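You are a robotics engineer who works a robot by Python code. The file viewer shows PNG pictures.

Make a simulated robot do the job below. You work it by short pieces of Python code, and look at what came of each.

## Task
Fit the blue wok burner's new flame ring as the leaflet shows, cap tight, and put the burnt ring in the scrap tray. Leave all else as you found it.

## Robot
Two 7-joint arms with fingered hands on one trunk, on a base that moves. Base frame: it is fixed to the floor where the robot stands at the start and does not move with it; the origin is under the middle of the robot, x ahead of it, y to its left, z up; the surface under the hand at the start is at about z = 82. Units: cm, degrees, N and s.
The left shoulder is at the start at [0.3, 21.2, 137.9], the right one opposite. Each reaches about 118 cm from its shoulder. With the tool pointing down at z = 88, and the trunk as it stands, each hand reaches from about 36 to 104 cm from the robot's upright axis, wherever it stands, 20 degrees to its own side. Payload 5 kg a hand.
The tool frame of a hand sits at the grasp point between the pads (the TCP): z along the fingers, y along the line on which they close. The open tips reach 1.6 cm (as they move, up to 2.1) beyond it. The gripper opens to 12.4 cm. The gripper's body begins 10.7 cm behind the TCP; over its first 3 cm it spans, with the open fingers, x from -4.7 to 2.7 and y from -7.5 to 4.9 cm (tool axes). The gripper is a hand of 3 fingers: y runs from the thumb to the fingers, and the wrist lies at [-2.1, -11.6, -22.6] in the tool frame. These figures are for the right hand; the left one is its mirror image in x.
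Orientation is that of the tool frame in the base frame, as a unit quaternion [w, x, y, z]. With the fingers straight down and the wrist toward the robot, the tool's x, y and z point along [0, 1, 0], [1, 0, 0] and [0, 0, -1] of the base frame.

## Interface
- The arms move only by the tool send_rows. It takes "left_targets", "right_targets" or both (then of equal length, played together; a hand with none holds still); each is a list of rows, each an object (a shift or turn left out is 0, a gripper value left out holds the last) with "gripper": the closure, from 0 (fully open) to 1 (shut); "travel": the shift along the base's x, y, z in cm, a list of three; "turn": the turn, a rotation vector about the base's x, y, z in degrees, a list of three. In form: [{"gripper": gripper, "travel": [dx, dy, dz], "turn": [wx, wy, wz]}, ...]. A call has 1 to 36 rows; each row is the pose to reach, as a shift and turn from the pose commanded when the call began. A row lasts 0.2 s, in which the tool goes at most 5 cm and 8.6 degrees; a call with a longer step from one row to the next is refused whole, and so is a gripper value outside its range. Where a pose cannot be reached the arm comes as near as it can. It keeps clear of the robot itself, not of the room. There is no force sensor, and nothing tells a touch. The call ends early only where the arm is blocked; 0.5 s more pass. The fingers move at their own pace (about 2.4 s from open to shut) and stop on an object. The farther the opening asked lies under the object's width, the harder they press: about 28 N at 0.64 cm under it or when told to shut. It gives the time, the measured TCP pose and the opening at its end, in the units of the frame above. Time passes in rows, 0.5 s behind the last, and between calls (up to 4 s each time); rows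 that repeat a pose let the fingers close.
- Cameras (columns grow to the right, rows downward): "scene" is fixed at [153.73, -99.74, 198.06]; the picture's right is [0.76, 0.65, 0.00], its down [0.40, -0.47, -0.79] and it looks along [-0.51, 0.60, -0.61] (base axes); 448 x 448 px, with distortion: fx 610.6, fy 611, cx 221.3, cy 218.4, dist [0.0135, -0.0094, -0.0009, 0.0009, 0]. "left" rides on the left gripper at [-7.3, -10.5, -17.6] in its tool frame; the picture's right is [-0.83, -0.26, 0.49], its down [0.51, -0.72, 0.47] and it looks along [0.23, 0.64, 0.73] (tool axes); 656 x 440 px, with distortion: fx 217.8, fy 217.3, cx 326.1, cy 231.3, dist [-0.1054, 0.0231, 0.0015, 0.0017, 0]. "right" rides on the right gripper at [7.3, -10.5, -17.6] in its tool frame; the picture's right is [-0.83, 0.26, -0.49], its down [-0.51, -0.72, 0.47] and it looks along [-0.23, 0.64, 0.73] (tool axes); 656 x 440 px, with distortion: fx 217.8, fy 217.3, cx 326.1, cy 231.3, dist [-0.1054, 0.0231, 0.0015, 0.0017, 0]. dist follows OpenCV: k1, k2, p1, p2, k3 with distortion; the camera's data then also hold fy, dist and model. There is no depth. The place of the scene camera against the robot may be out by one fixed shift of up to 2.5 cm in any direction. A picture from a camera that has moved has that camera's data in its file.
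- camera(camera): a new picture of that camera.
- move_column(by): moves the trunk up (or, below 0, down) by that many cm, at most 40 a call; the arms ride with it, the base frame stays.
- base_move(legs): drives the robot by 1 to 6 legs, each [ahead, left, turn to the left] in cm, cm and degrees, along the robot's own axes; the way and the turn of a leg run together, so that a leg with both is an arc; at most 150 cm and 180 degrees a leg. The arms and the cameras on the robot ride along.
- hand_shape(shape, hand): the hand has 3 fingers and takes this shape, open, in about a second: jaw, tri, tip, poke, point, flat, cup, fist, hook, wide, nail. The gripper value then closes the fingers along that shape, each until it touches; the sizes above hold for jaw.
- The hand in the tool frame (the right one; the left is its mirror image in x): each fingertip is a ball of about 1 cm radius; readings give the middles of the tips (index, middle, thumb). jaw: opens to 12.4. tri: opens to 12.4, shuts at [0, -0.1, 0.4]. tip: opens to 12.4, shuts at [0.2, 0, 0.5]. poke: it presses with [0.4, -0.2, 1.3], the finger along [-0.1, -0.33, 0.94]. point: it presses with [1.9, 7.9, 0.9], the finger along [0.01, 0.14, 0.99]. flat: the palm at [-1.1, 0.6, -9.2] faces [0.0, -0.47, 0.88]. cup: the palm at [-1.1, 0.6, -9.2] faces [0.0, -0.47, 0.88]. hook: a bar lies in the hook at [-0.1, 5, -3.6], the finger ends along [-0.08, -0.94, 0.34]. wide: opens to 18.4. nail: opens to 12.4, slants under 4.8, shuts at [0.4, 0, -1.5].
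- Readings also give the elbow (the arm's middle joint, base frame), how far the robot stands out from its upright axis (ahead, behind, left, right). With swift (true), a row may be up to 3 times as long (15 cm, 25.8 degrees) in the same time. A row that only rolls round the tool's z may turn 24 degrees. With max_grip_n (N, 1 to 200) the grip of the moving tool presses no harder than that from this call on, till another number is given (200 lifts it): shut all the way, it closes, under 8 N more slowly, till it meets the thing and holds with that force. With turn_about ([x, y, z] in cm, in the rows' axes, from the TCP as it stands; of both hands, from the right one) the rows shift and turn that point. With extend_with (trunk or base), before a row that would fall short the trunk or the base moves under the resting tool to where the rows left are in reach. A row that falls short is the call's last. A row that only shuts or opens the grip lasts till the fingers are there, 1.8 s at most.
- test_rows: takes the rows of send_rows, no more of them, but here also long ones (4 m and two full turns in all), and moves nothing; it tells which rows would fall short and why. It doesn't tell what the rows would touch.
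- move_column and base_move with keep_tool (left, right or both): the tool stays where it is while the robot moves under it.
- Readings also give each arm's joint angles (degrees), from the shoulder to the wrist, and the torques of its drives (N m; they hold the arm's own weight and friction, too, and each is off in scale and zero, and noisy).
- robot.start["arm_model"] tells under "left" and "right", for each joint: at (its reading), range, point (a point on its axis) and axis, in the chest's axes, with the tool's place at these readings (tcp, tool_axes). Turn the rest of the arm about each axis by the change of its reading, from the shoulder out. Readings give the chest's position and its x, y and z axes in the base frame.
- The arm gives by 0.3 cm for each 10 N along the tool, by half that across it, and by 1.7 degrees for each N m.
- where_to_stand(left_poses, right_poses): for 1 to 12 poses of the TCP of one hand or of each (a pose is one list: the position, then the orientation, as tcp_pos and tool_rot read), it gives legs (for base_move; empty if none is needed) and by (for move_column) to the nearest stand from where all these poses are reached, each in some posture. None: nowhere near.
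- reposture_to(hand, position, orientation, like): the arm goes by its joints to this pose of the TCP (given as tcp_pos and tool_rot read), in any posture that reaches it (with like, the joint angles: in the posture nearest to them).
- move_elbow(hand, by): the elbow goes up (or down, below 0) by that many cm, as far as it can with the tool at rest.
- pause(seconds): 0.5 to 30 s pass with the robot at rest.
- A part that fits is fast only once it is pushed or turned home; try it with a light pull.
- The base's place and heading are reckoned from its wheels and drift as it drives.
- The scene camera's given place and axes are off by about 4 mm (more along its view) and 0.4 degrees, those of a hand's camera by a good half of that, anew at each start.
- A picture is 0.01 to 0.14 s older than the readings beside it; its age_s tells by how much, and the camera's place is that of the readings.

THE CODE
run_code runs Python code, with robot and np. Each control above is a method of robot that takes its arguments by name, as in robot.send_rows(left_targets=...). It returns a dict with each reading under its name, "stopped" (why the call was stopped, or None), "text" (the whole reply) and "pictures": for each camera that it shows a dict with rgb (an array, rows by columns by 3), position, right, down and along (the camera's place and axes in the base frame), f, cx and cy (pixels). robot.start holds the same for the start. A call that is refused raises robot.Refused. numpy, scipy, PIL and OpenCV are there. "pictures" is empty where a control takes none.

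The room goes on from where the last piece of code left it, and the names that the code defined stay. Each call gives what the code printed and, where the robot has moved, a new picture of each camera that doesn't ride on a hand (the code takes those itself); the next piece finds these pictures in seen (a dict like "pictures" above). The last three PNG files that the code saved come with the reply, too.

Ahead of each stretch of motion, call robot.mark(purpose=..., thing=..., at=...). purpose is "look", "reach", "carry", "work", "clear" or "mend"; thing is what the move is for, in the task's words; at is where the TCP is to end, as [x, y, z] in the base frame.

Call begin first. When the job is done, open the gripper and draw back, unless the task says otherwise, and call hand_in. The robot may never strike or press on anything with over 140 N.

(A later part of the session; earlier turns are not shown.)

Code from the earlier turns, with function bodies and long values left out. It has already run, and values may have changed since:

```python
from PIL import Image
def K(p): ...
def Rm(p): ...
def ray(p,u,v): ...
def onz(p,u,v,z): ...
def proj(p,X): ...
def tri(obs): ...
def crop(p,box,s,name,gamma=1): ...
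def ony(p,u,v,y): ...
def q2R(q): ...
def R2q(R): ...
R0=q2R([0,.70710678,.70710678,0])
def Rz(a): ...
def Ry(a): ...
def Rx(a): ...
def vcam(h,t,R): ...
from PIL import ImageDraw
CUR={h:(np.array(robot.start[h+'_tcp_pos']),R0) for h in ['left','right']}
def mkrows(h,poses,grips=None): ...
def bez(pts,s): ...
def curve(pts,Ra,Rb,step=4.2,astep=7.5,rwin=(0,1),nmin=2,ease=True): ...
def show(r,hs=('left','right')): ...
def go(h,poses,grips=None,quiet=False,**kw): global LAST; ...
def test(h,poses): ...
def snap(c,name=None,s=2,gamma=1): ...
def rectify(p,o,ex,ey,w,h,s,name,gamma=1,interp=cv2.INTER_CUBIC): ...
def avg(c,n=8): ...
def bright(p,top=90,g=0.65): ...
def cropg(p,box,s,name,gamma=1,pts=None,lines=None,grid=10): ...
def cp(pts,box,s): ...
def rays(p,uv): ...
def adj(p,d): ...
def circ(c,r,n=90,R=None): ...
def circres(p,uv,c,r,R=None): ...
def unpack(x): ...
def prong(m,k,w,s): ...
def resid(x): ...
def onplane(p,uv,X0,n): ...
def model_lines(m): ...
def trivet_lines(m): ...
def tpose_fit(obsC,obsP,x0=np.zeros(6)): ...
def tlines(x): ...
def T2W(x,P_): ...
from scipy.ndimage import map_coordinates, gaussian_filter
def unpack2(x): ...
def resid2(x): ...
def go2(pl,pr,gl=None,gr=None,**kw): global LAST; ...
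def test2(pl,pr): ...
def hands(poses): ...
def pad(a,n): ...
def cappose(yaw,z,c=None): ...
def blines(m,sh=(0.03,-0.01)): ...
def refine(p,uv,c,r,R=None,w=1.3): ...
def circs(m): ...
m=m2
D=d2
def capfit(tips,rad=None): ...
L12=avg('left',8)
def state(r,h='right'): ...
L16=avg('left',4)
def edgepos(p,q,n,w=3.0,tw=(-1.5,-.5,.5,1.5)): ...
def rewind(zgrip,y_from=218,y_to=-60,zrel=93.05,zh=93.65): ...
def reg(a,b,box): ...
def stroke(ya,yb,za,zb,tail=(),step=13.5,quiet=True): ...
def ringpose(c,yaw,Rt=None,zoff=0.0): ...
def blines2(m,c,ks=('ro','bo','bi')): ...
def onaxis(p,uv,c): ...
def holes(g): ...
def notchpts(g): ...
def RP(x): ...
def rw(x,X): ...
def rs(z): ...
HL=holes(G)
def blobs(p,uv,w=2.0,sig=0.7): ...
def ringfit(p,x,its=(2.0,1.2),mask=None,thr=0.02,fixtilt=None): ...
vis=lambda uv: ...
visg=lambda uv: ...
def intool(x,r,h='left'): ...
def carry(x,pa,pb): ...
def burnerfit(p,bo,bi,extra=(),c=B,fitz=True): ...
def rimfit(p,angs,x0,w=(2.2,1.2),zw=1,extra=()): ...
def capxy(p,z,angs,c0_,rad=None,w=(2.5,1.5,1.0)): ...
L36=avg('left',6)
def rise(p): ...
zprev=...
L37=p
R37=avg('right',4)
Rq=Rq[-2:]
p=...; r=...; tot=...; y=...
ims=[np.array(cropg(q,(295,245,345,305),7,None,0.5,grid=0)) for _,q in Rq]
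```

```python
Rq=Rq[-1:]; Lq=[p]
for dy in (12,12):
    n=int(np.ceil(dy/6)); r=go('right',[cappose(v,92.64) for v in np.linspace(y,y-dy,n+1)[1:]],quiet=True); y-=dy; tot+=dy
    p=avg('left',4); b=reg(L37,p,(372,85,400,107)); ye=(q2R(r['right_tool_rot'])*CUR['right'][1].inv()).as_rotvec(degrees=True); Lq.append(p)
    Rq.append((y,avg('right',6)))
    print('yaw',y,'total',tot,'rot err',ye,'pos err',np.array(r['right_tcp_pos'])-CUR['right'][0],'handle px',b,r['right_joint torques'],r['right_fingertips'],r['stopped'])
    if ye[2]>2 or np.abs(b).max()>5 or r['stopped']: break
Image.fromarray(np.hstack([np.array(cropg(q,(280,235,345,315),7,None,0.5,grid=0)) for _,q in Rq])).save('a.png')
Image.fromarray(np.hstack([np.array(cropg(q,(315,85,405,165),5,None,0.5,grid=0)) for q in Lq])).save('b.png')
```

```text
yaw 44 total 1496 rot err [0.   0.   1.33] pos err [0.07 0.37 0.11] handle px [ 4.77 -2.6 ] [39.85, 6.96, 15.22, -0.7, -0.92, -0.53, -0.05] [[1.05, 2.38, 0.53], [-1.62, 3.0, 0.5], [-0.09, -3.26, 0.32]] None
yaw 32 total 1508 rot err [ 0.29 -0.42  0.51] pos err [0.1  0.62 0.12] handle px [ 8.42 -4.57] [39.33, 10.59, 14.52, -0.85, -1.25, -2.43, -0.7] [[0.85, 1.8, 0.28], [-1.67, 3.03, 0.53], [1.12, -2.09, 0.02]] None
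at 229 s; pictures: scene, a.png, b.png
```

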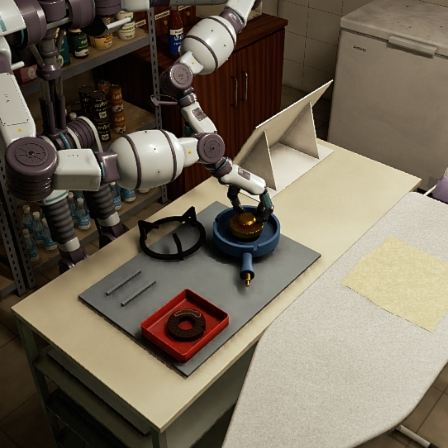

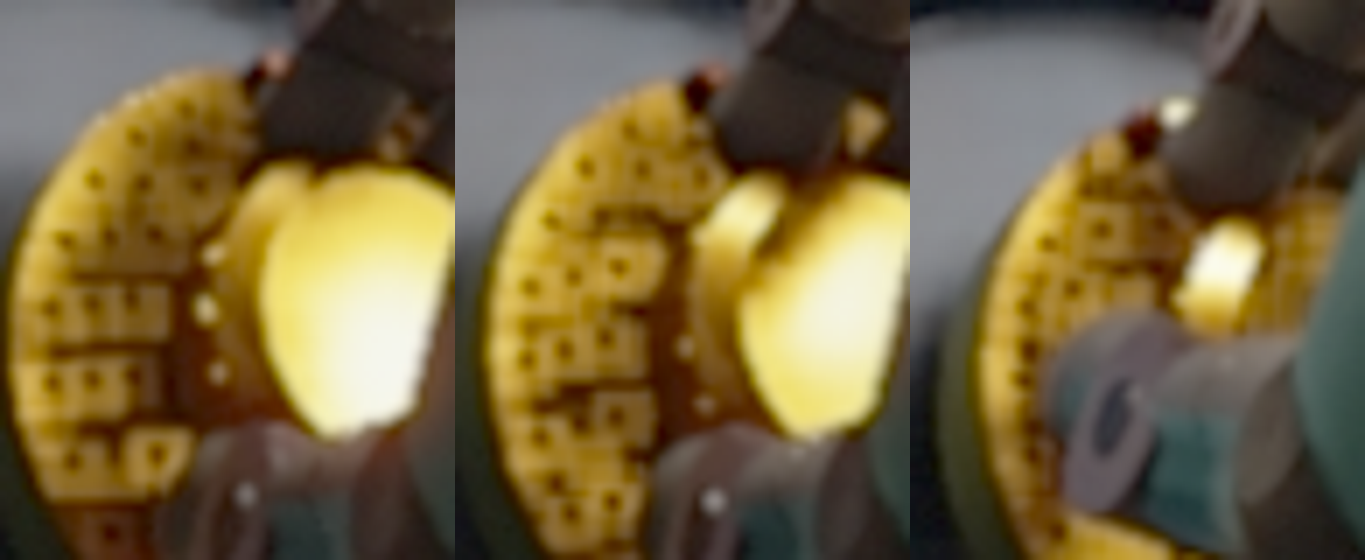

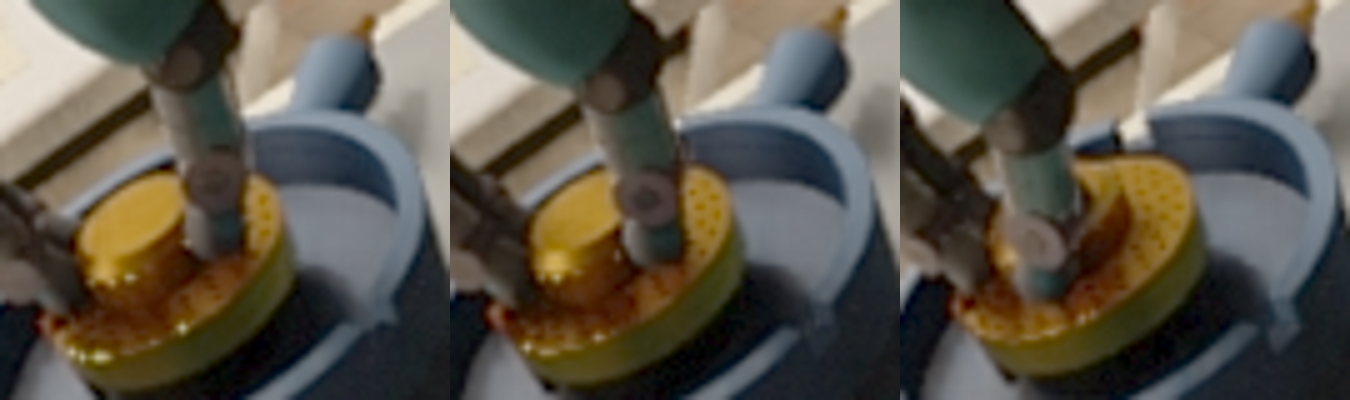

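```python
robot.mark(purpose='mend',thing='cap',at=[68.4,9.2,94.0])
t0=np.array(r['right_tcp_pos'])*0.7+CUR['right'][0]*0.3; Ra=CUR['right'][1]
r=go('right',[(t0,Ra),(t0,Ra),(t0+[0,0,1.3],Ra)],grips=[1,.38,.38]); print(r['right_fingertips'])
R38=avg('right',8); L38=avg('left',8); a38=adj(R38,D['R'])
bc=rimfit(a38,np.r_[np.arange(95,195,6),np.arange(215,290,6)],[68.7,8.3,90.05],w=(4,3,2,1.2),zw=30)
cropg(a38,(210,190,400,390),6,'a.png',0.5,pts=np.vstack([circ(bc,m['bo'],37),circ(bc,m['bi'],37)]))
cropg(adj(L38,D['L']),(290,75,420,185),10,'b.png',0.5,pts=np.vstack([circ(bc,m['bo'],37),circ(bc,m['bi'],37)]));
```

```text
t 231.8 stopped None
right [68.49, 9.49, 94.14] [0.002, 0.484, 0.875, 0.0] open 7.54 J [75.8, 25.7, -88.4, 95.7, 43.5, -57.1, 48.0] elb [42.18, -38.92, 122.01] tq [40.31, -0.35, 15.96, 2.94, -0.51, 0.95, -0.35]
err 0.22 0.25
[[0.84, 4.86, 0.48], [-1.42, 4.78, 0.56], [-0.02, -4.83, 0.31]]
rim [68.7   8.29 90.  ] med 0.02 mean o/i 0.0 0.0
at 232 s; pictures: scene, a.png, b.png
```

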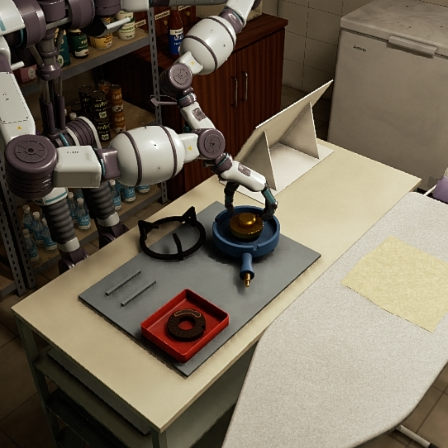

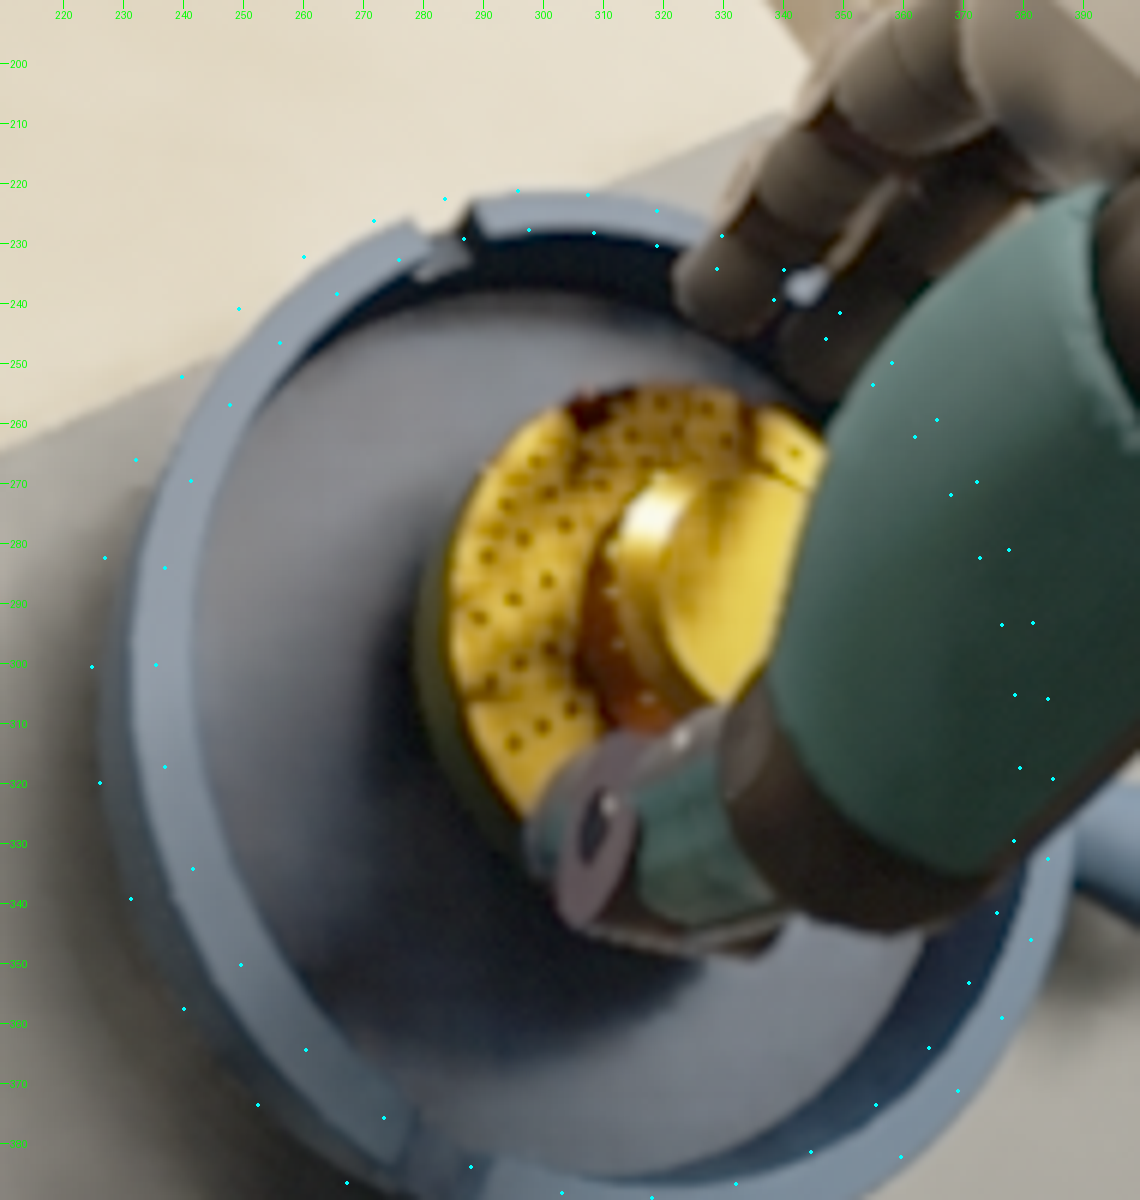

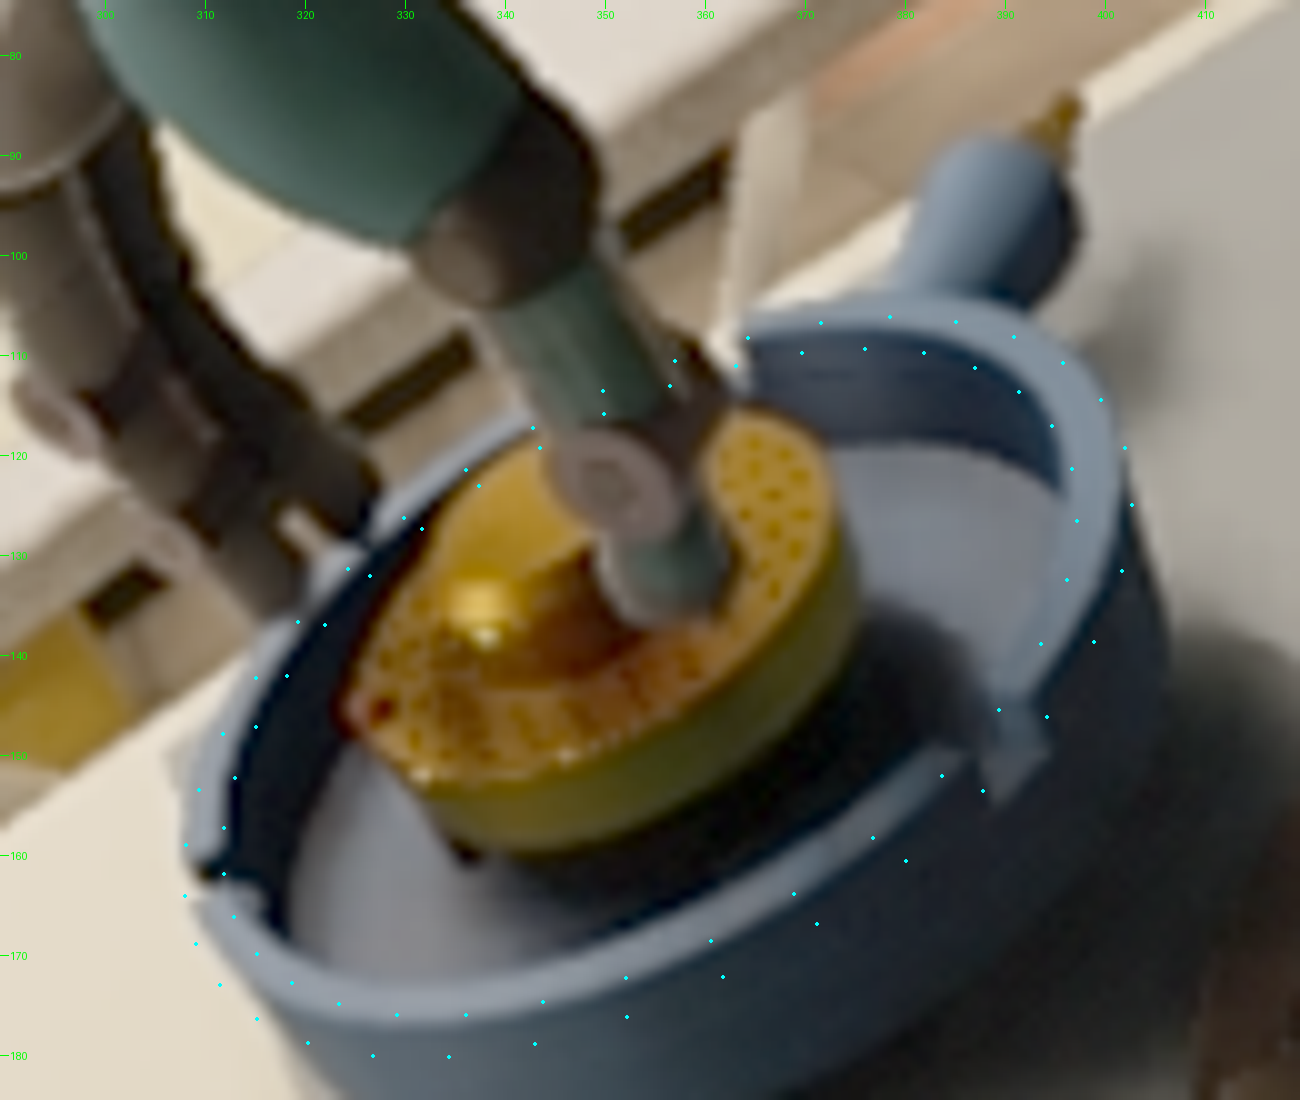

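```python
b38=((210,190),6)
bc=burnerfit(a38,cp([(560,191),(650,198),(350,257),(220,360),(150,500),(132,650),(160,850),(260,1040),(1073,850),(1030,1020),(930,1140)],*b38),cp([(560,232),(660,240),(370,290),(260,400),(200,560),(192,680),(235,870),(330,1030),(1030,850),(980,1010),(880,1120),(760,1170)],*b38))
bc=rimfit(a38,np.r_[np.arange(95,195,6),np.arange(215,300,6),np.arange(58,76,6)],bc,w=(2,1.2),zw=30)
X=np.array([onz(a38,*u,bc[2]) for u in cp([(410,218),(473,201)],*b38)]); print('notch B',np.degrees(np.arctan2(*(X-bc)[:,1::-1].T)))
X=np.array([onz(a38,*u,bc[2]) for u in cp([(420,1108),(495,1157)],*b38)]); print('notch C',np.degrees(np.arctan2(*(X-bc)[:,1::-1].T)))
a=adj(L38,D['L']); bl_=rimfit(a,np.r_[np.arange(95,195,6),np.arange(215,310,6)],bc,w=(3,2,1.2),zw=30)
a=adj(L37,D['L']); bl0=rimfit(a,np.r_[np.arange(95,195,6),np.arange(215,310,6)],[68.6,8.7,90],w=(3,2,1.2),zw=30)
print('shift seen by left',bl_-bl0)
S38=avg('scene',8); sS=adj(S38,D['S'])
cropg(sS,(200,185,290,295),10,'c.png',0.55)
cropg(a38,(210,190,400,400),5,'a.png',0.5,pts=np.vstack([circ(bc,m['bo'],37),circ(bc,m['bi'],37)]));
```

```text
burner [69.16  8.07 90.17] rms 0.62
rim [69.18  8.06 90.17] med 0.21 mean o/i -0.18 0.11
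notch B [89.14 80.24]
notch C [-160.26 -151.33]
rim [69.48  8.07 90.08] med 0.11 mean o/i -0.01 0.04
rim [68.76  8.7  89.99] med 0.12 mean o/i -0.08 0.02
shift seen by left [ 0.72 -0.62  0.08]
at 232 s; pictures: c.png, a.png
```

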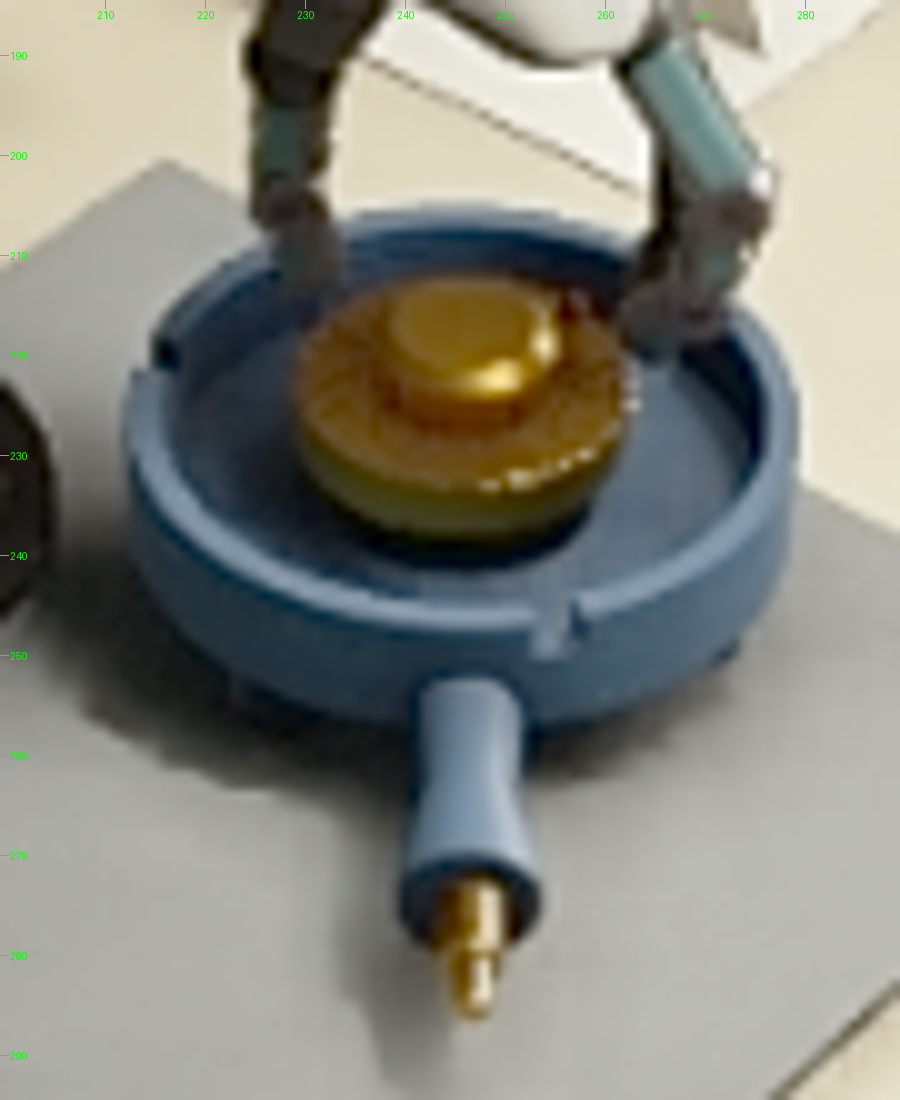

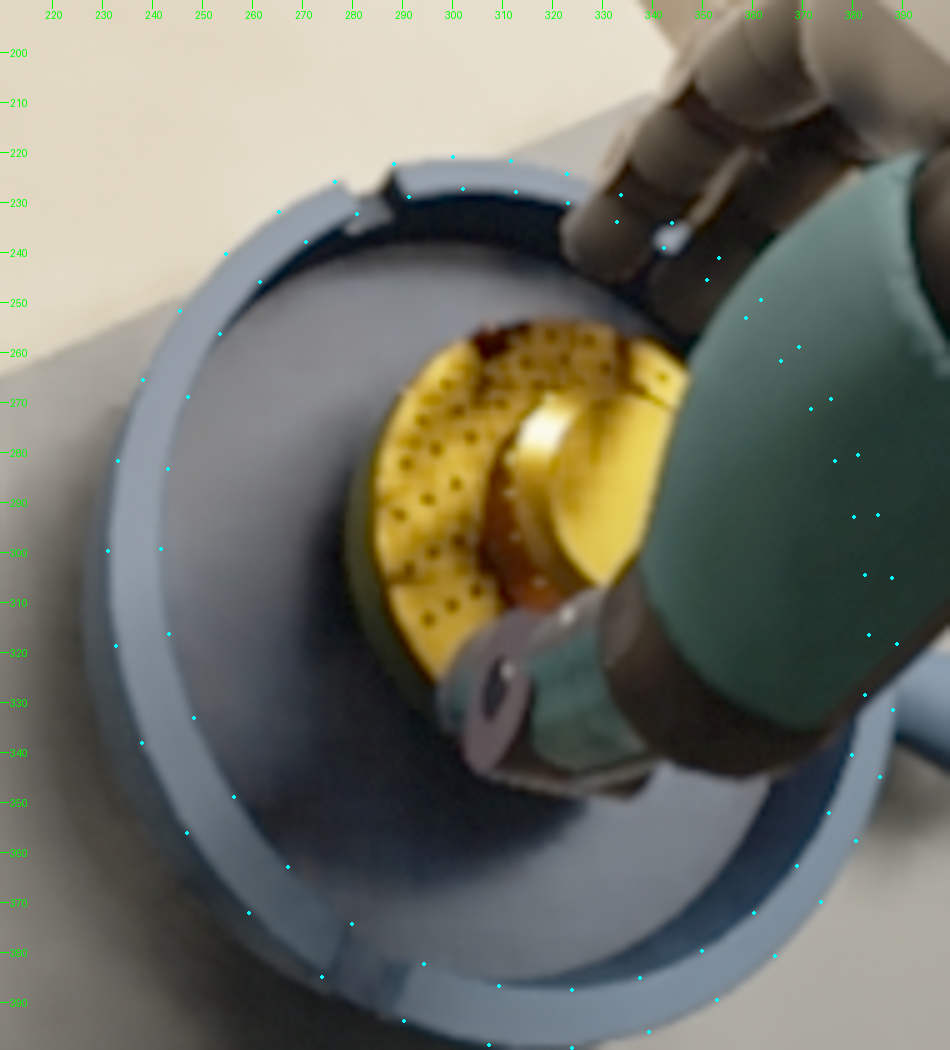

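```python
B=np.array([69.3,8.08]); cap=np.array([69.2,8.08,92.65]); capo=np.array([-0.2,0.05,0])
aH=160; RH=Rz(aH-180)*Ry(-25)*R0
mid=np.r_[B+9.15*np.array([np.cos(np.radians(aH)),np.sin(np.radians(aH))]),88.8]
tH=mid-RH.apply([0.3,0,0.43]); print(tH,RH.as_matrix().T)
tl,Rl_=CUR['left']
plH=curve([tl,[52,15,98],tH+[0,0,9],tH+[0,0,4.5]],Rl_,RH,step=3.2,rwin=(0,.9))+[(tH+[0,0,z],RH) for z in (2.8,1.2,0.3,0)]
tr,Rr_=CUR['right']; pp=cappose(45,94.0)
prH=curve([tr,pp[0]],Rr_,pp[1],nmin=3); prH=pad(prH,len(plH)-3)+[cappose(45,z) for z in (93.3,92.8,92.62)]
test2(plH,prH)
for t,R in plH: print(t,t+R.apply([0,-3.5,1]),t+R.apply([2.1,-11.6,-22.6]))
```

```text
[60.43 10.99 89.19] [[ 0.34  0.94  0.  ]
 [ 0.85 -0.31  0.42]
 [ 0.4  -0.14 -0.91]]
every row is in reach
left fingertips at the last pose, as now bent (base frame): [[62.5, 9.3, 89.7], [63.3, 11.6, 89.7], [58.4, 11.7, 87.7]]
right fingertips at the last pose, as now bent (base frame): [[72.0, 12.2, 92.1], [73.6, 10.5, 92.1], [65.7, 4.7, 92.3]]
[43.57 18.37 96.3 ] [40.11 18.46 95.17] [ 31.2   20.97 118.43]
[46.43 17.19 96.78] [43.07 17.46 95.41] [ 32.74  20.77 117.98]
[49.29 15.98 97.14] [46.05 16.41 95.54] [ 34.41  20.59 117.31]
[52.16 14.74 97.33] [49.06 15.32 95.51] [ 36.21  20.43 116.38]
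[55.02 13.47 97.28] [52.09 14.2  95.24] [ 38.14  20.28 115.13]
[57.82 12.2  96.75] [55.08 13.05 94.51] [ 40.17  20.16 113.33]
[60.12 11.14 95.04] [57.53 12.08 92.65] [ 41.98  19.97 110.62]
[60.43 10.99 93.69] [57.84 11.93 91.3 ] [ 42.29  19.83 109.27]
[60.43 10.99 91.99] [57.84 11.93 89.6 ] [ 42.29  19.83 107.57]
[60.43 10.99 90.39] [57.84 11.93 88.  ] [ 42.29  19.83 105.97]
[60.43 10.99 89.49] [57.84 11.93 87.1 ] [ 42.29  19.83 105.07]
[60.43 10.99 89.19] [57.84 11.93 86.8 ] [ 42.29  19.83 104.77]
at 232 s; pictures: scene
```

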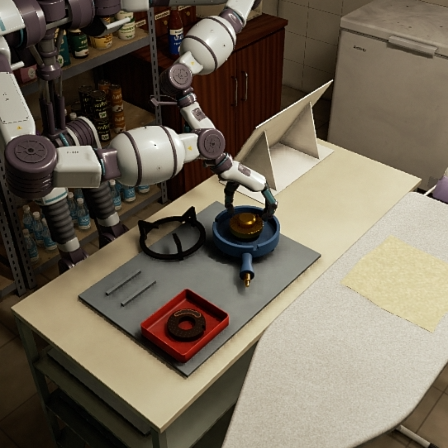

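```python
plH=curve([tl,[50,16,95.5],tH+[0,0,5.5],tH+[0,0,2.8]],Rl_,RH,step=3.0,rwin=(0,.8))+[(tH+[0,0,z],RH) for z in (1.4,0.4,0)]
pp=cappose(55,94.0)
prH=curve([tr,pp[0]],Rr_,pp[1],nmin=3); prH=pad(prH,len(plH)-3)+[cappose(55,z) for z in (93.3,92.8,92.6)]
robot.mark(purpose='reach',thing='wok burner',at=[float(v) for v in tH])
n=len(plH)
r=go2(plH+[plH[-1]]*2,prH+[prH[-1]]*2,[.75]*n+[1,1],[.38]*(n-2)+[.42,.45,1,1]); state(r)
L39=avg('left',6); R39=avg('right',6); S39=avg('scene',6)
cropg(L39,(250,120,520,350),4,'a.png',0.5); cropg(R39,(200,190,390,390),5,'b.png',0.5);
```

```text
t 236.5 stopped None
left [60.79, 11.08, 89.07] [0.175, 0.796, 0.566, 0.123] open 0.72 J [83.2, 49.9, -120.2, 117.8, -16.3, -51.0, 107.2] elb [32.24, 55.69, 128.24] tq [27.14, -1.86, 16.43, 17.01, -2.01, 1.96, 0.15]
right [69.28, 8.04, 92.87] [0.001, 0.303, 0.953, 0.001] open 5.06 J [78.5, 27.6, -91.7, 90.0, 65.2, -43.5, 13.6] elb [42.24, -40.21, 123.85] tq [37.49, -0.59, 14.18, 1.72, -0.23, 1.27, -0.43]
left err [ 0.36  0.09 -0.12] [-0.02  0.32  0.8 ] [[-1.67, 0.75, 0.51], [1.41, 0.99, 0.36], [-0.41, -1.9, 0.31]]
right err [ 0.27 -0.11  0.27] [ 0.07 -0.14 -0.28] [[0.77, 2.93, 0.52], [-1.59, 3.73, 0.45], [0.01, -3.62, 0.32]]
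axis [70.5   7.03 92.87] pos err [ 0.27 -0.11  0.27] rot err [ 0.07 -0.14 -0.28] fit [-1.58 -0.12  3.85]
at 236 s; pictures: scene, a.png, b.png
```

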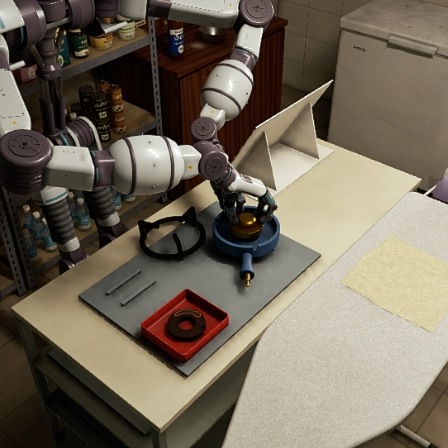

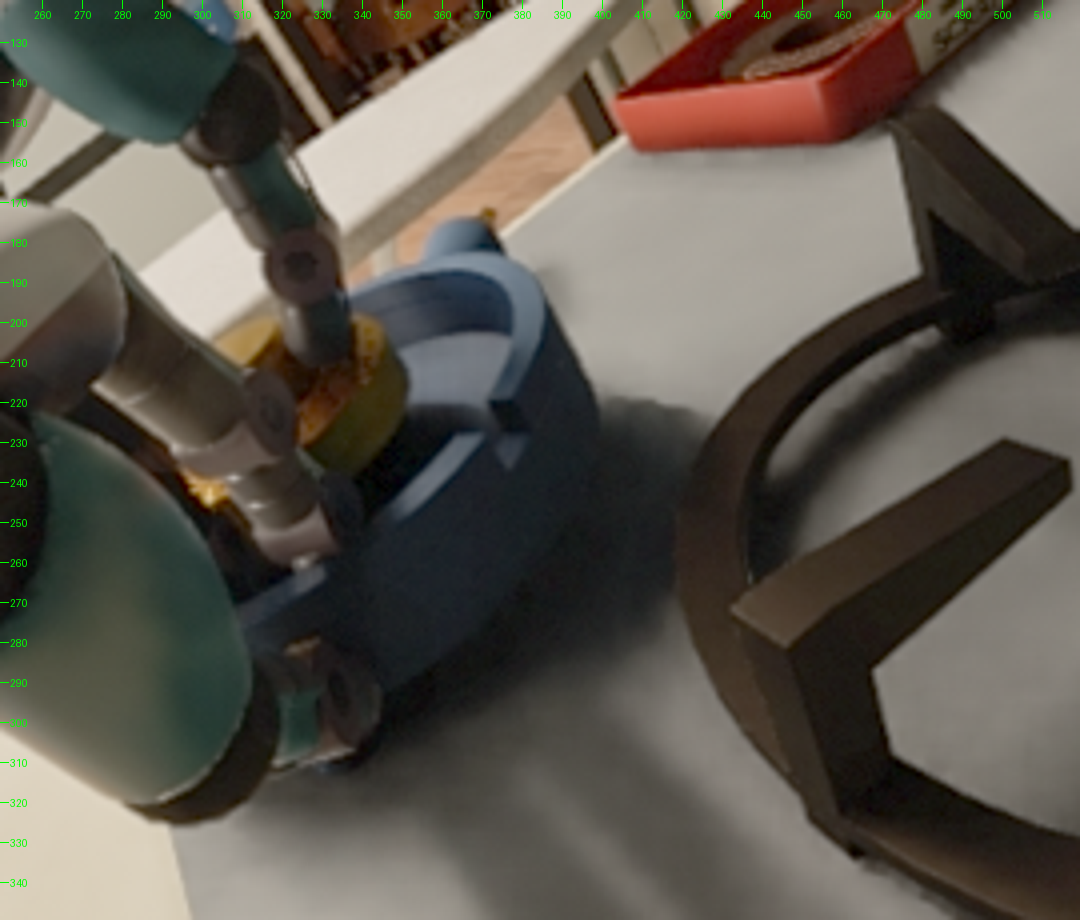

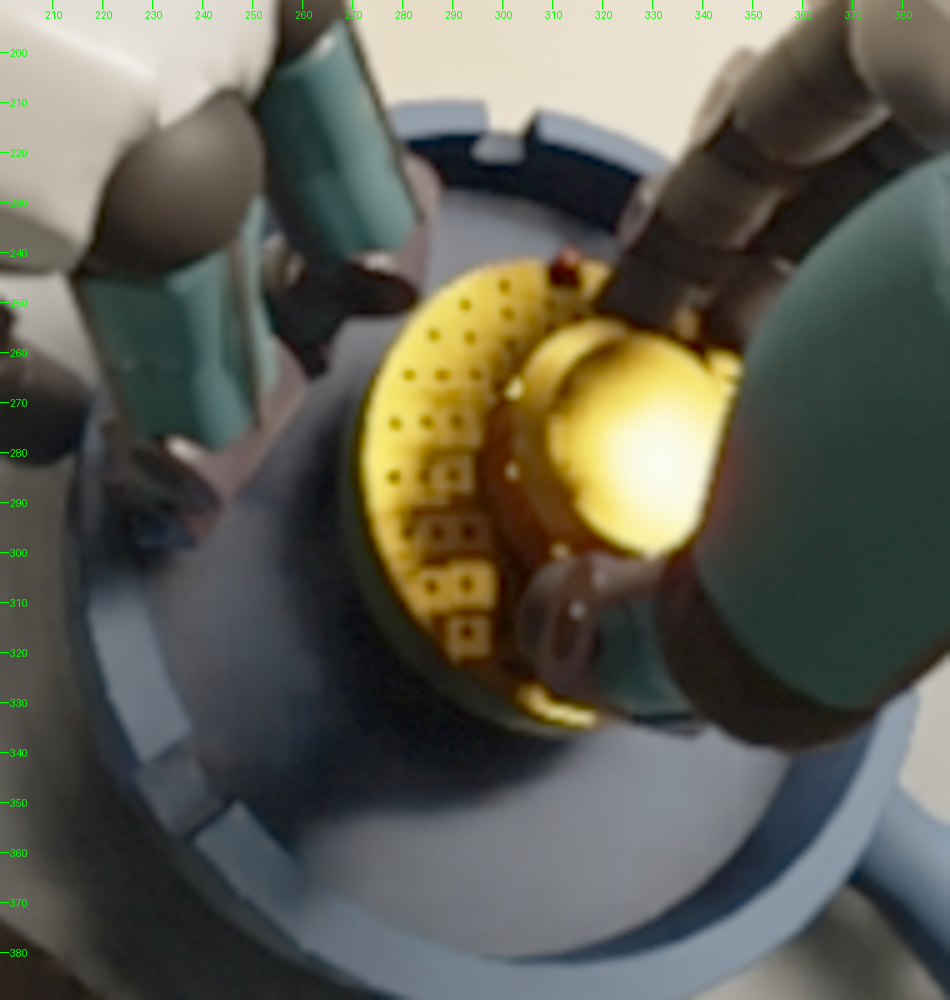

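```python
robot.mark(purpose='work',thing='cap',at=[69.2,8.1,92.7])
cap=np.array([69.13,8.12,92.65]); y=55; Rq=[(55,R39)]
for dy in (5,6,6):
    r=go('right',[cappose(v,92.72) for v in (y-dy/2,y-dy)],quiet=True); y-=dy
    ye=(q2R(r['right_tool_rot'])*CUR['right'][1].inv()).as_rotvec(degrees=True); Rq.append((y,avg('right',6)))
    s_=avg('scene',4); b=reg(S39,s_,(235,250,260,290))
    print('yaw',y,'rot err',ye,'pos err',np.array(r['right_tcp_pos'])-CUR['right'][0],'handle px',b,r['right_joint torques'],r['right_fingertips'],r['stopped'])
    T=np.array(r['right_fingertips'])
    if ye[2]>2.2 or T[2,0]>0.5 or r['stopped']: break
Image.fromarray(np.hstack([np.array(cropg(q,(285,235,340,315),6,None,0.5,grid=0)) for _,q in Rq])).save('a.png')
```

```text
yaw 50 rot err [ 0.14 -0.29  0.12] pos err [ 0.08 -0.09  0.15] handle px [-0.  0.] [40.29, 0.38, 15.63, 1.08, -0.33, 1.52, -0.26] [[0.84, 2.96, 0.52], [-1.56, 3.12, 0.26], [-0.43, -3.51, 0.24]] None
yaw 44 rot err [0.3  0.12 0.72] pos err [ 0.03 -0.08  0.15] handle px [-0. -0.] [40.49, -0.08, 16.55, 1.7, -0.39, 1.52, 0.0] [[1.0, 2.91, 0.46], [-1.56, 3.12, 0.26], [-0.53, -3.53, 0.26]] None
yaw 38 rot err [ 0.26 -0.25  1.07] pos err [ 0.05 -0.11  0.16] handle px [-0.    0.01] [40.05, 0.14, 15.57, 1.15, -0.71, 1.08, 0.05] [[1.0, 2.91, 0.46], [-1.56, 3.12, 0.26], [-0.53, -3.53, 0.26]] None
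at 239 s; pictures: scene, a.png
```

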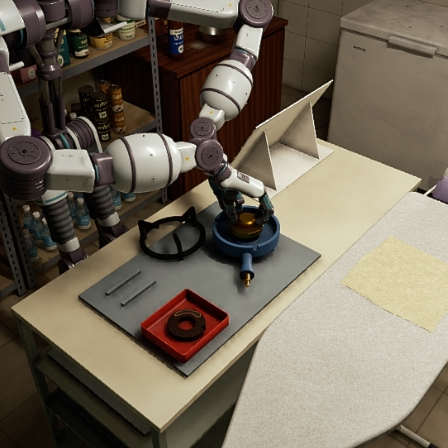

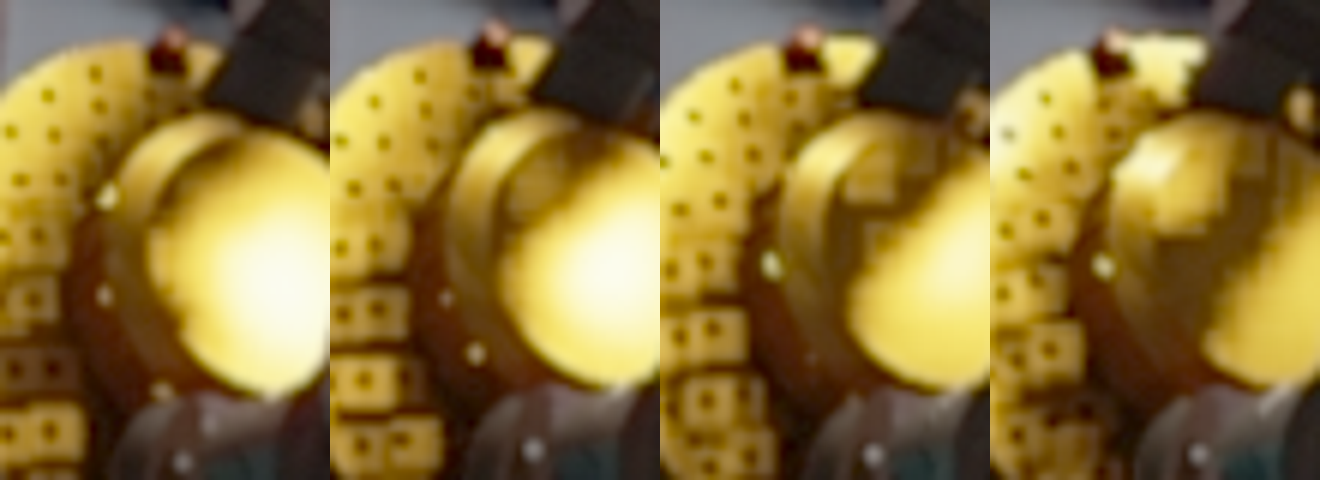

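```python
Rq=Rq[-1:]
for dy in (6,6,6):
    r=go('right',[cappose(v,92.72) for v in (y-dy/2,y-dy)],quiet=True); y-=dy
    ye=(q2R(r['right_tool_rot'])*CUR['right'][1].inv()).as_rotvec(degrees=True); Rq.append((y,avg('right',6)))
    s_=avg('scene',4); b=reg(S39,s_,(235,250,260,290))
    print('yaw',y,'rot err',ye,'pos err',np.array(r['right_tcp_pos'])-CUR['right'][0],'handle px',b,r['right_joint torques'],r['right_fingertips'],r['stopped'])
    T=np.array(r['right_fingertips'])
    if ye[2]>2.2 or T[2,0]>0.3 or r['stopped']: break
Image.fromarray(np.hstack([np.array(cropg(q,(285,235,340,315),6,None,0.5,grid=0)) for _,q in Rq])).save('a.png')
```

```text
yaw 32 rot err [ 0.45 -0.38  1.03] pos err [-0.02 -0.   -0.01] handle px [-0.12 -0.03] [40.47, 1.24, 15.76, 0.99, -1.28, 0.58, 0.04] [[0.88, 2.82, 0.48], [-1.56, 3.12, 0.26], [0.32, -3.39, 0.28]] None
at 240 s; pictures: scene, a.png
```

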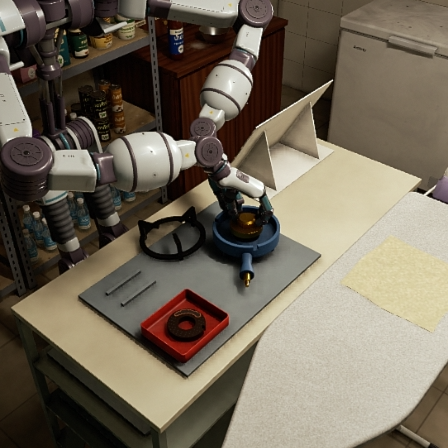

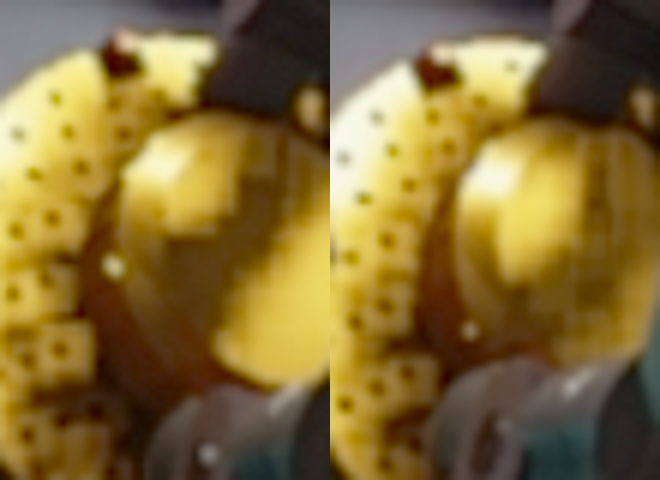

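```python
t0,Ra=CUR['right']
r=go('right',[(t0,Ra),(t0+[0,0,0.2],Ra)],grips=[.42,.42]); R40=avg('right',10)
pics=[('R38',R38),('R39',R39),('y38',Rq[0][1]),('y32',Rq[1][1]),('R40',R40)]
visR=lambda uv:(uv[:,0]<305)&(uv[:,1]<322)&(uv[:,1]>243)
ims=[];XR={}
for nm,p in pics:
    a=adj(p,D['R']); best=None
    # coarse search for the hole pattern
    g=np.log(p['f32'].sum(2)+20); dg=gaussian_filter(g,1.75)-gaussian_filter(g,.7)
    for dx in np.arange(-.6,.61,.06):
        for dy in np.arange(-.6,.61,.06):
            for th in (82,83,84,85,86):
                x=np.array([69.2+dx,8.15+dy,91.1,0,0,th]); uv=proj(a,rw(x,HL)); k=visR(uv)
                sc=map_coordinates(dg,[uv[k,1],uv[k,0]],order=1).mean()
                if best is None or sc>best[0]: best=(sc,x)
    x=ringfit(a,best[1],its=(1.3,1.0),mask=visR,fixtilt=np.array([0,0,.3])); XR[nm]=x
    # unrolled strip of the cap's knurl edge, angle measured from the ring's notch
    an=np.radians(np.arange(0,150,.125)+x[5]); rows=[]
    for z in np.linspace(1.9,0.2,130):
        uv=proj(a,np.c_[x[0]+2.64*np.cos(an),x[1]+2.64*np.sin(an),np.full_like(an,x[2]+z)])
        rows.append(np.stack([map_coordinates(p['f32'][...,c],[uv[:,1],uv[:,0]],order=3,prefilter=False) for c in range(3)],1))
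    im=Image.fromarray((255*np.clip(np.array(rows)/255,0,1)**.5).astype(np.uint8)); d=ImageDraw.Draw(im); d.text((2,2),nm,fill=(0,255,0))
    for k in range(0,150,18): d.line([(k*8,115),(k*8,130)],fill=(0,255,255))
    ims.append(np.array(im))
Image.fromarray(np.vstack(ims)).save('a.png')
```

```text
t 241.8 stopped None
right [69.21, 8.34, 92.94] [0.0, 0.484, 0.875, 0.001] open 7.25 J [74.9, 26.6, -88.3, 94.8, 43.6, -55.3, 46.6] elb [41.73, -39.31, 121.61] tq [39.86, 0.89, 15.68, 3.34, -0.63, 0.92, -0.24]
err 0.24 0.15
ring [69.15  8.09 91.16 -0.02 -0.   83.78] sd [0.05 0.02 0.1  0.3  0.29 0.27] n 15 med 0.09575343449697017
ring [68.94  7.98 91.16  0.01 -0.03 83.5 ] sd [0.02 0.02 0.05 0.27 0.28 0.16] n 22 med 0.07980431464686433
ring [69.05  7.99 91.04 -0.02  0.06 83.55] sd [0.03 0.01 0.05 0.27 0.29 0.15] n 20 med 0.051503265669595066
ring [69.06  8.12 91.05  0.    0.09 83.27] sd [0.03 0.01 0.06 0.28 0.32 0.17] n 18 med 0.08312923441894782
ring [69.01  8.09 91.16  0.01 -0.01 83.28] sd [0.03 0.01 0.05 0.28 0.27 0.16] n 19 med 0.037872616942735256
at 242 s; pictures: scene, a.png
```

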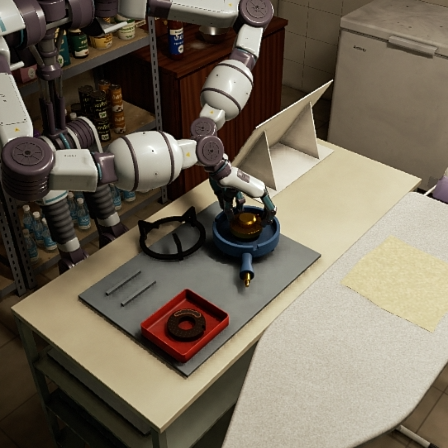

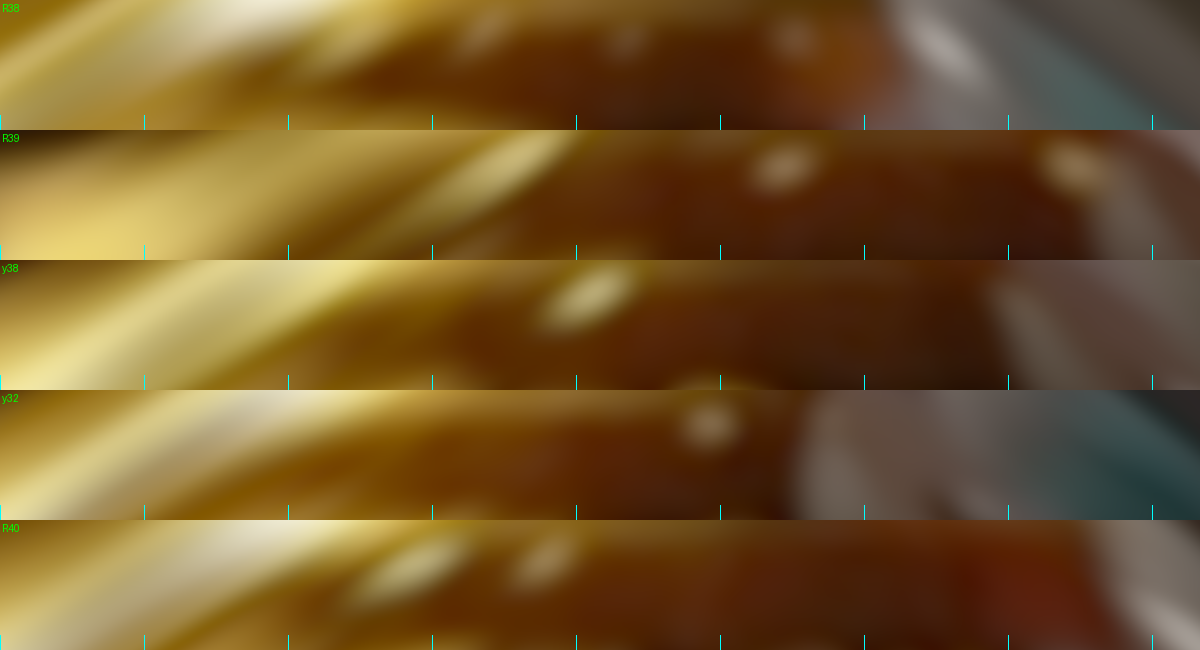

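```python
def strip(pics,name='a.png'):
    ims=[]
    for nm,p in pics:
        a=adj(p,D['R']); best=None
        g=np.log(p['f32'].sum(2)+20); dg=gaussian_filter(g,1.75)-gaussian_filter(g,.7)
        for dx in np.arange(-.42,.43,.06):
            for dy in np.arange(-.42,.43,.06):
                for th in (81,82,83,84):
                    x=np.array([69.05+dx,8.08+dy,91.1,0,0,th]); uv=proj(a,rw(x,HL)); k=visR(uv)
                    sc=map_coordinates(dg,[uv[k,1],uv[k,0]],order=1).mean()
                    if best is None or sc>best[0]: best=(sc,x)
        x=ringfit(a,best[1],its=(1.3,1.0),mask=visR,fixtilt=np.array([0,0,.3]))
        an=np.radians(np.arange(0,150,.125)+x[5]); rows=[]
        for z in np.linspace(1.9,0.2,130):
            uv=proj(a,np.c_[x[0]+2.64*np.cos(an),x[1]+2.64*np.sin(an),np.full_like(an,x[2]+z)])
            rows.append(np.stack([map_coordinates(p['f32'][...,c],[uv[:,1],uv[:,0]],order=3,prefilter=False) for c in range(3)],1))
        im=Image.fromarray((255*np.clip(np.array(rows)/255,0,1)**.5).astype(np.uint8)); d=ImageDraw.Draw(im); d.text((2,2),str(nm),fill=(0,255,0))
        for k in range(0,150,18): d.line([(k*8,115),(k*8,130)],fill=(0,255,255))
        ims.append(np.array(im))
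    Image.fromarray(np.vstack(ims)).save(name)
cap=np.array([69.05,8.1,92.65]); capo=np.array([-0.15,0.0,0]); y=52
ps=[cappose(39,92.8),cappose(46,92.65),cappose(52,92.47),cappose(52,92.47),cappose(52,92.47)]
r=go('right',ps,grips=[.45,.47,.47,1,1]); state(r); print(r['right_fingertips'])
Rq=[('R40',R40)]
for dy in (8,5,5,5):
    r=go('right',[cappose(v,92.5) for v in (y-dy/3,y-2*dy/3,y-dy)],quiet=True); y-=dy
    ye=(q2R(r['right_tool_rot'])*CUR['right'][1].inv()).as_rotvec(degrees=True); Rq.append((y,avg('right',6)))
    print('yaw',y,'rot err',ye,'pos err',np.array(r['right_tcp_pos'])-CUR['right'][0],r['right_joint torques'],r['right_fingertips'],r['stopped'])
    T=np.array(r['right_fingertips'])
    if ye[2]>2.2 or (T[2,0]>0.15 and y<44) or r['stopped']: break
strip(Rq)
```

```text
t 243.7 stopped None
right [69.02, 8.2, 92.68] [0.0, 0.324, 0.946, -0.003] open 5.18 J [78.5, 27.3, -91.9, 90.5, 62.7, -44.6, 18.1] elb [42.13, -40.07, 124.17] tq [38.38, 1.15, 12.78, 0.44, -0.29, 0.84, -0.49]
err 0.23 0.39
axis [69.    7.77 92.68] pos err [0.09 0.01 0.21] rot err [-0.33  0.11  0.19] fit [-0.25 -0.35  3.72]
[[0.87, 3.2, 0.51], [-1.52, 3.15, 0.36], [0.06, -4.06, 0.42]]
yaw 44 rot err [-0.04 -0.11  0.46] pos err [0.14 0.03 0.29] [38.59, 0.51, 13.84, 1.29, -0.48, 0.97, -0.21] [[0.93, 2.95, 0.53], [-1.66, 2.79, 0.5], [-0.28, -3.61, 0.43]] None
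yaw 39 rot err [ 0.1  -0.05  1.35] pos err [0.19 0.05 0.36] [37.1, 1.56, 13.43, 0.54, -0.45, 0.85, 0.14] [[0.92, 2.82, 0.49], [-1.66, 2.79, 0.5], [-0.49, -3.69, 0.41]] None
yaw 34 rot err [-0.01 -0.26  1.49] pos err [ 0.18 -0.    0.31] [36.43, 1.42, 13.08, 1.5, -0.18, 0.37, 0.28] [[0.95, 2.77, 0.45], [-1.66, 2.79, 0.5], [-0.26, -3.59, 0.31]] None
yaw 29 rot err [-0.08 -0.35  2.02] pos err [ 0.19 -0.01  0.31] [36.42, 0.42, 12.76, 1.59, 0.03, 0.12, 0.47] [[0.95, 2.77, 0.45], [-1.66, 2.79, 0.5], [-0.26, -3.59, 0.31]] None
ring [69.01  8.09 91.15  0.01 -0.   83.26] sd [0.03 0.01 0.05 0.28 0.27 0.16] n 19 med 0.027106754674775857
ring [69.07  8.02 91.16 -0.03  0.15 83.49] sd [0.03 0.02 0.06 0.28 0.38 0.15] n 21 med 0.09670695283452346
ring [69.06  8.07 91.21  0.04  0.29 83.26] sd [0.03 0.01 0.05 0.28 0.72 0.18] n 20 med 0.08473935049244119
ring [69.04  8.06 91.21  0.04  0.02 82.24] sd [0.03 0.01 0.06 0.29 0.28 0.18] n 19 med 0.07870058596373043
ring [69.18  8.15 91.13 -0.    0.07 81.77] sd [0.03 0.01 0.05 0.28 0.31 0.18] n 19 med 0.09770950959213565
at 248 s; pictures: scene, a.png
```

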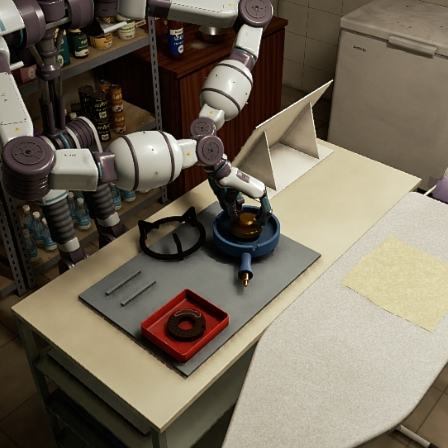

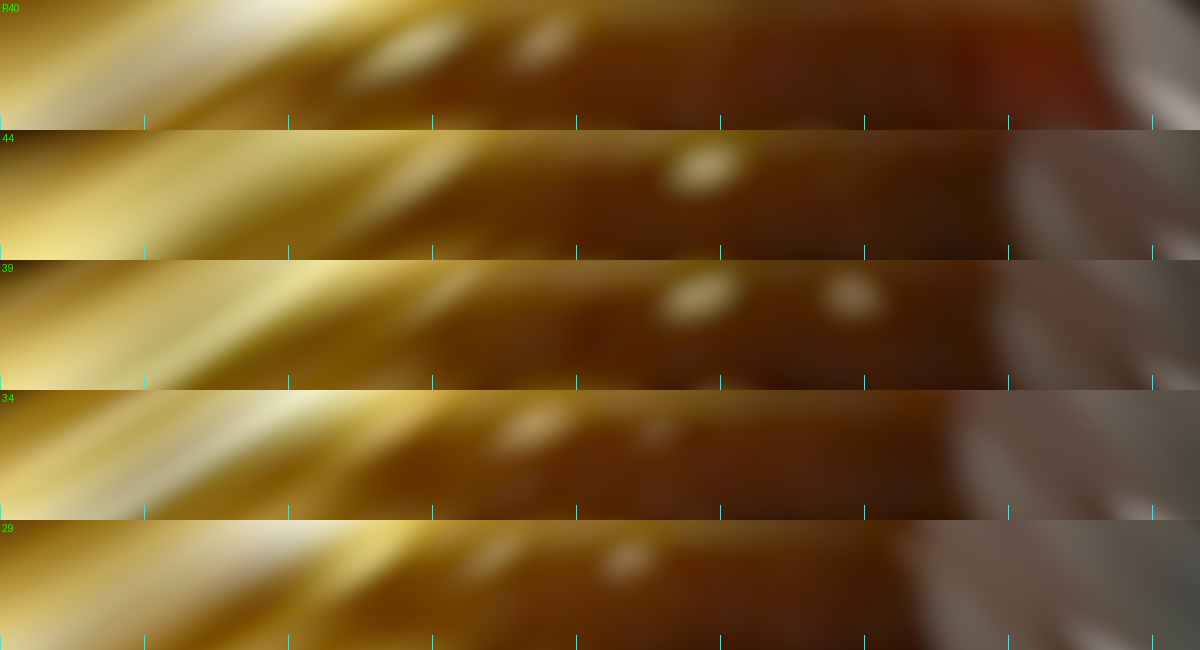

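```python
Rq=Rq[-1:]
for dy in (4,4):
    r=go('right',[cappose(v,92.5) for v in (y-dy/2,y-dy)],quiet=True); y-=dy
    ye=(q2R(r['right_tool_rot'])*CUR['right'][1].inv()).as_rotvec(degrees=True); Rq.append((y,avg('right',6)))
    print('yaw',y,'rot err',ye,'pos err',np.array(r['right_tcp_pos'])-CUR['right'][0],r['right_joint torques'],r['right_fingertips'],r['stopped'])
    T=np.array(r['right_fingertips'])
    if ye[2]>2.5 or T[2,0]>0.15 or r['stopped']: break
strip(Rq)
```

```text
yaw 25 rot err [ 0.1  -0.06  1.82] pos err [0.12 0.09 0.28] [36.07, 2.04, 12.96, 1.77, -0.38, -0.12, 0.23] [[0.83, 2.71, 0.34], [-1.66, 2.79, 0.5], [0.71, -3.46, 0.49]] None
ring [69.18  8.15 91.13 -0.    0.07 81.77] sd [0.03 0.01 0.05 0.28 0.31 0.18] n 19 med 0.09770950959213565
ring [69.07  8.05 91.12 -0.05  0.11 81.55] sd [0.04 0.01 0.07 0.31 0.35 0.22] n 15 med 0.09330259456078238
at 249 s; pictures: scene, a.png
```

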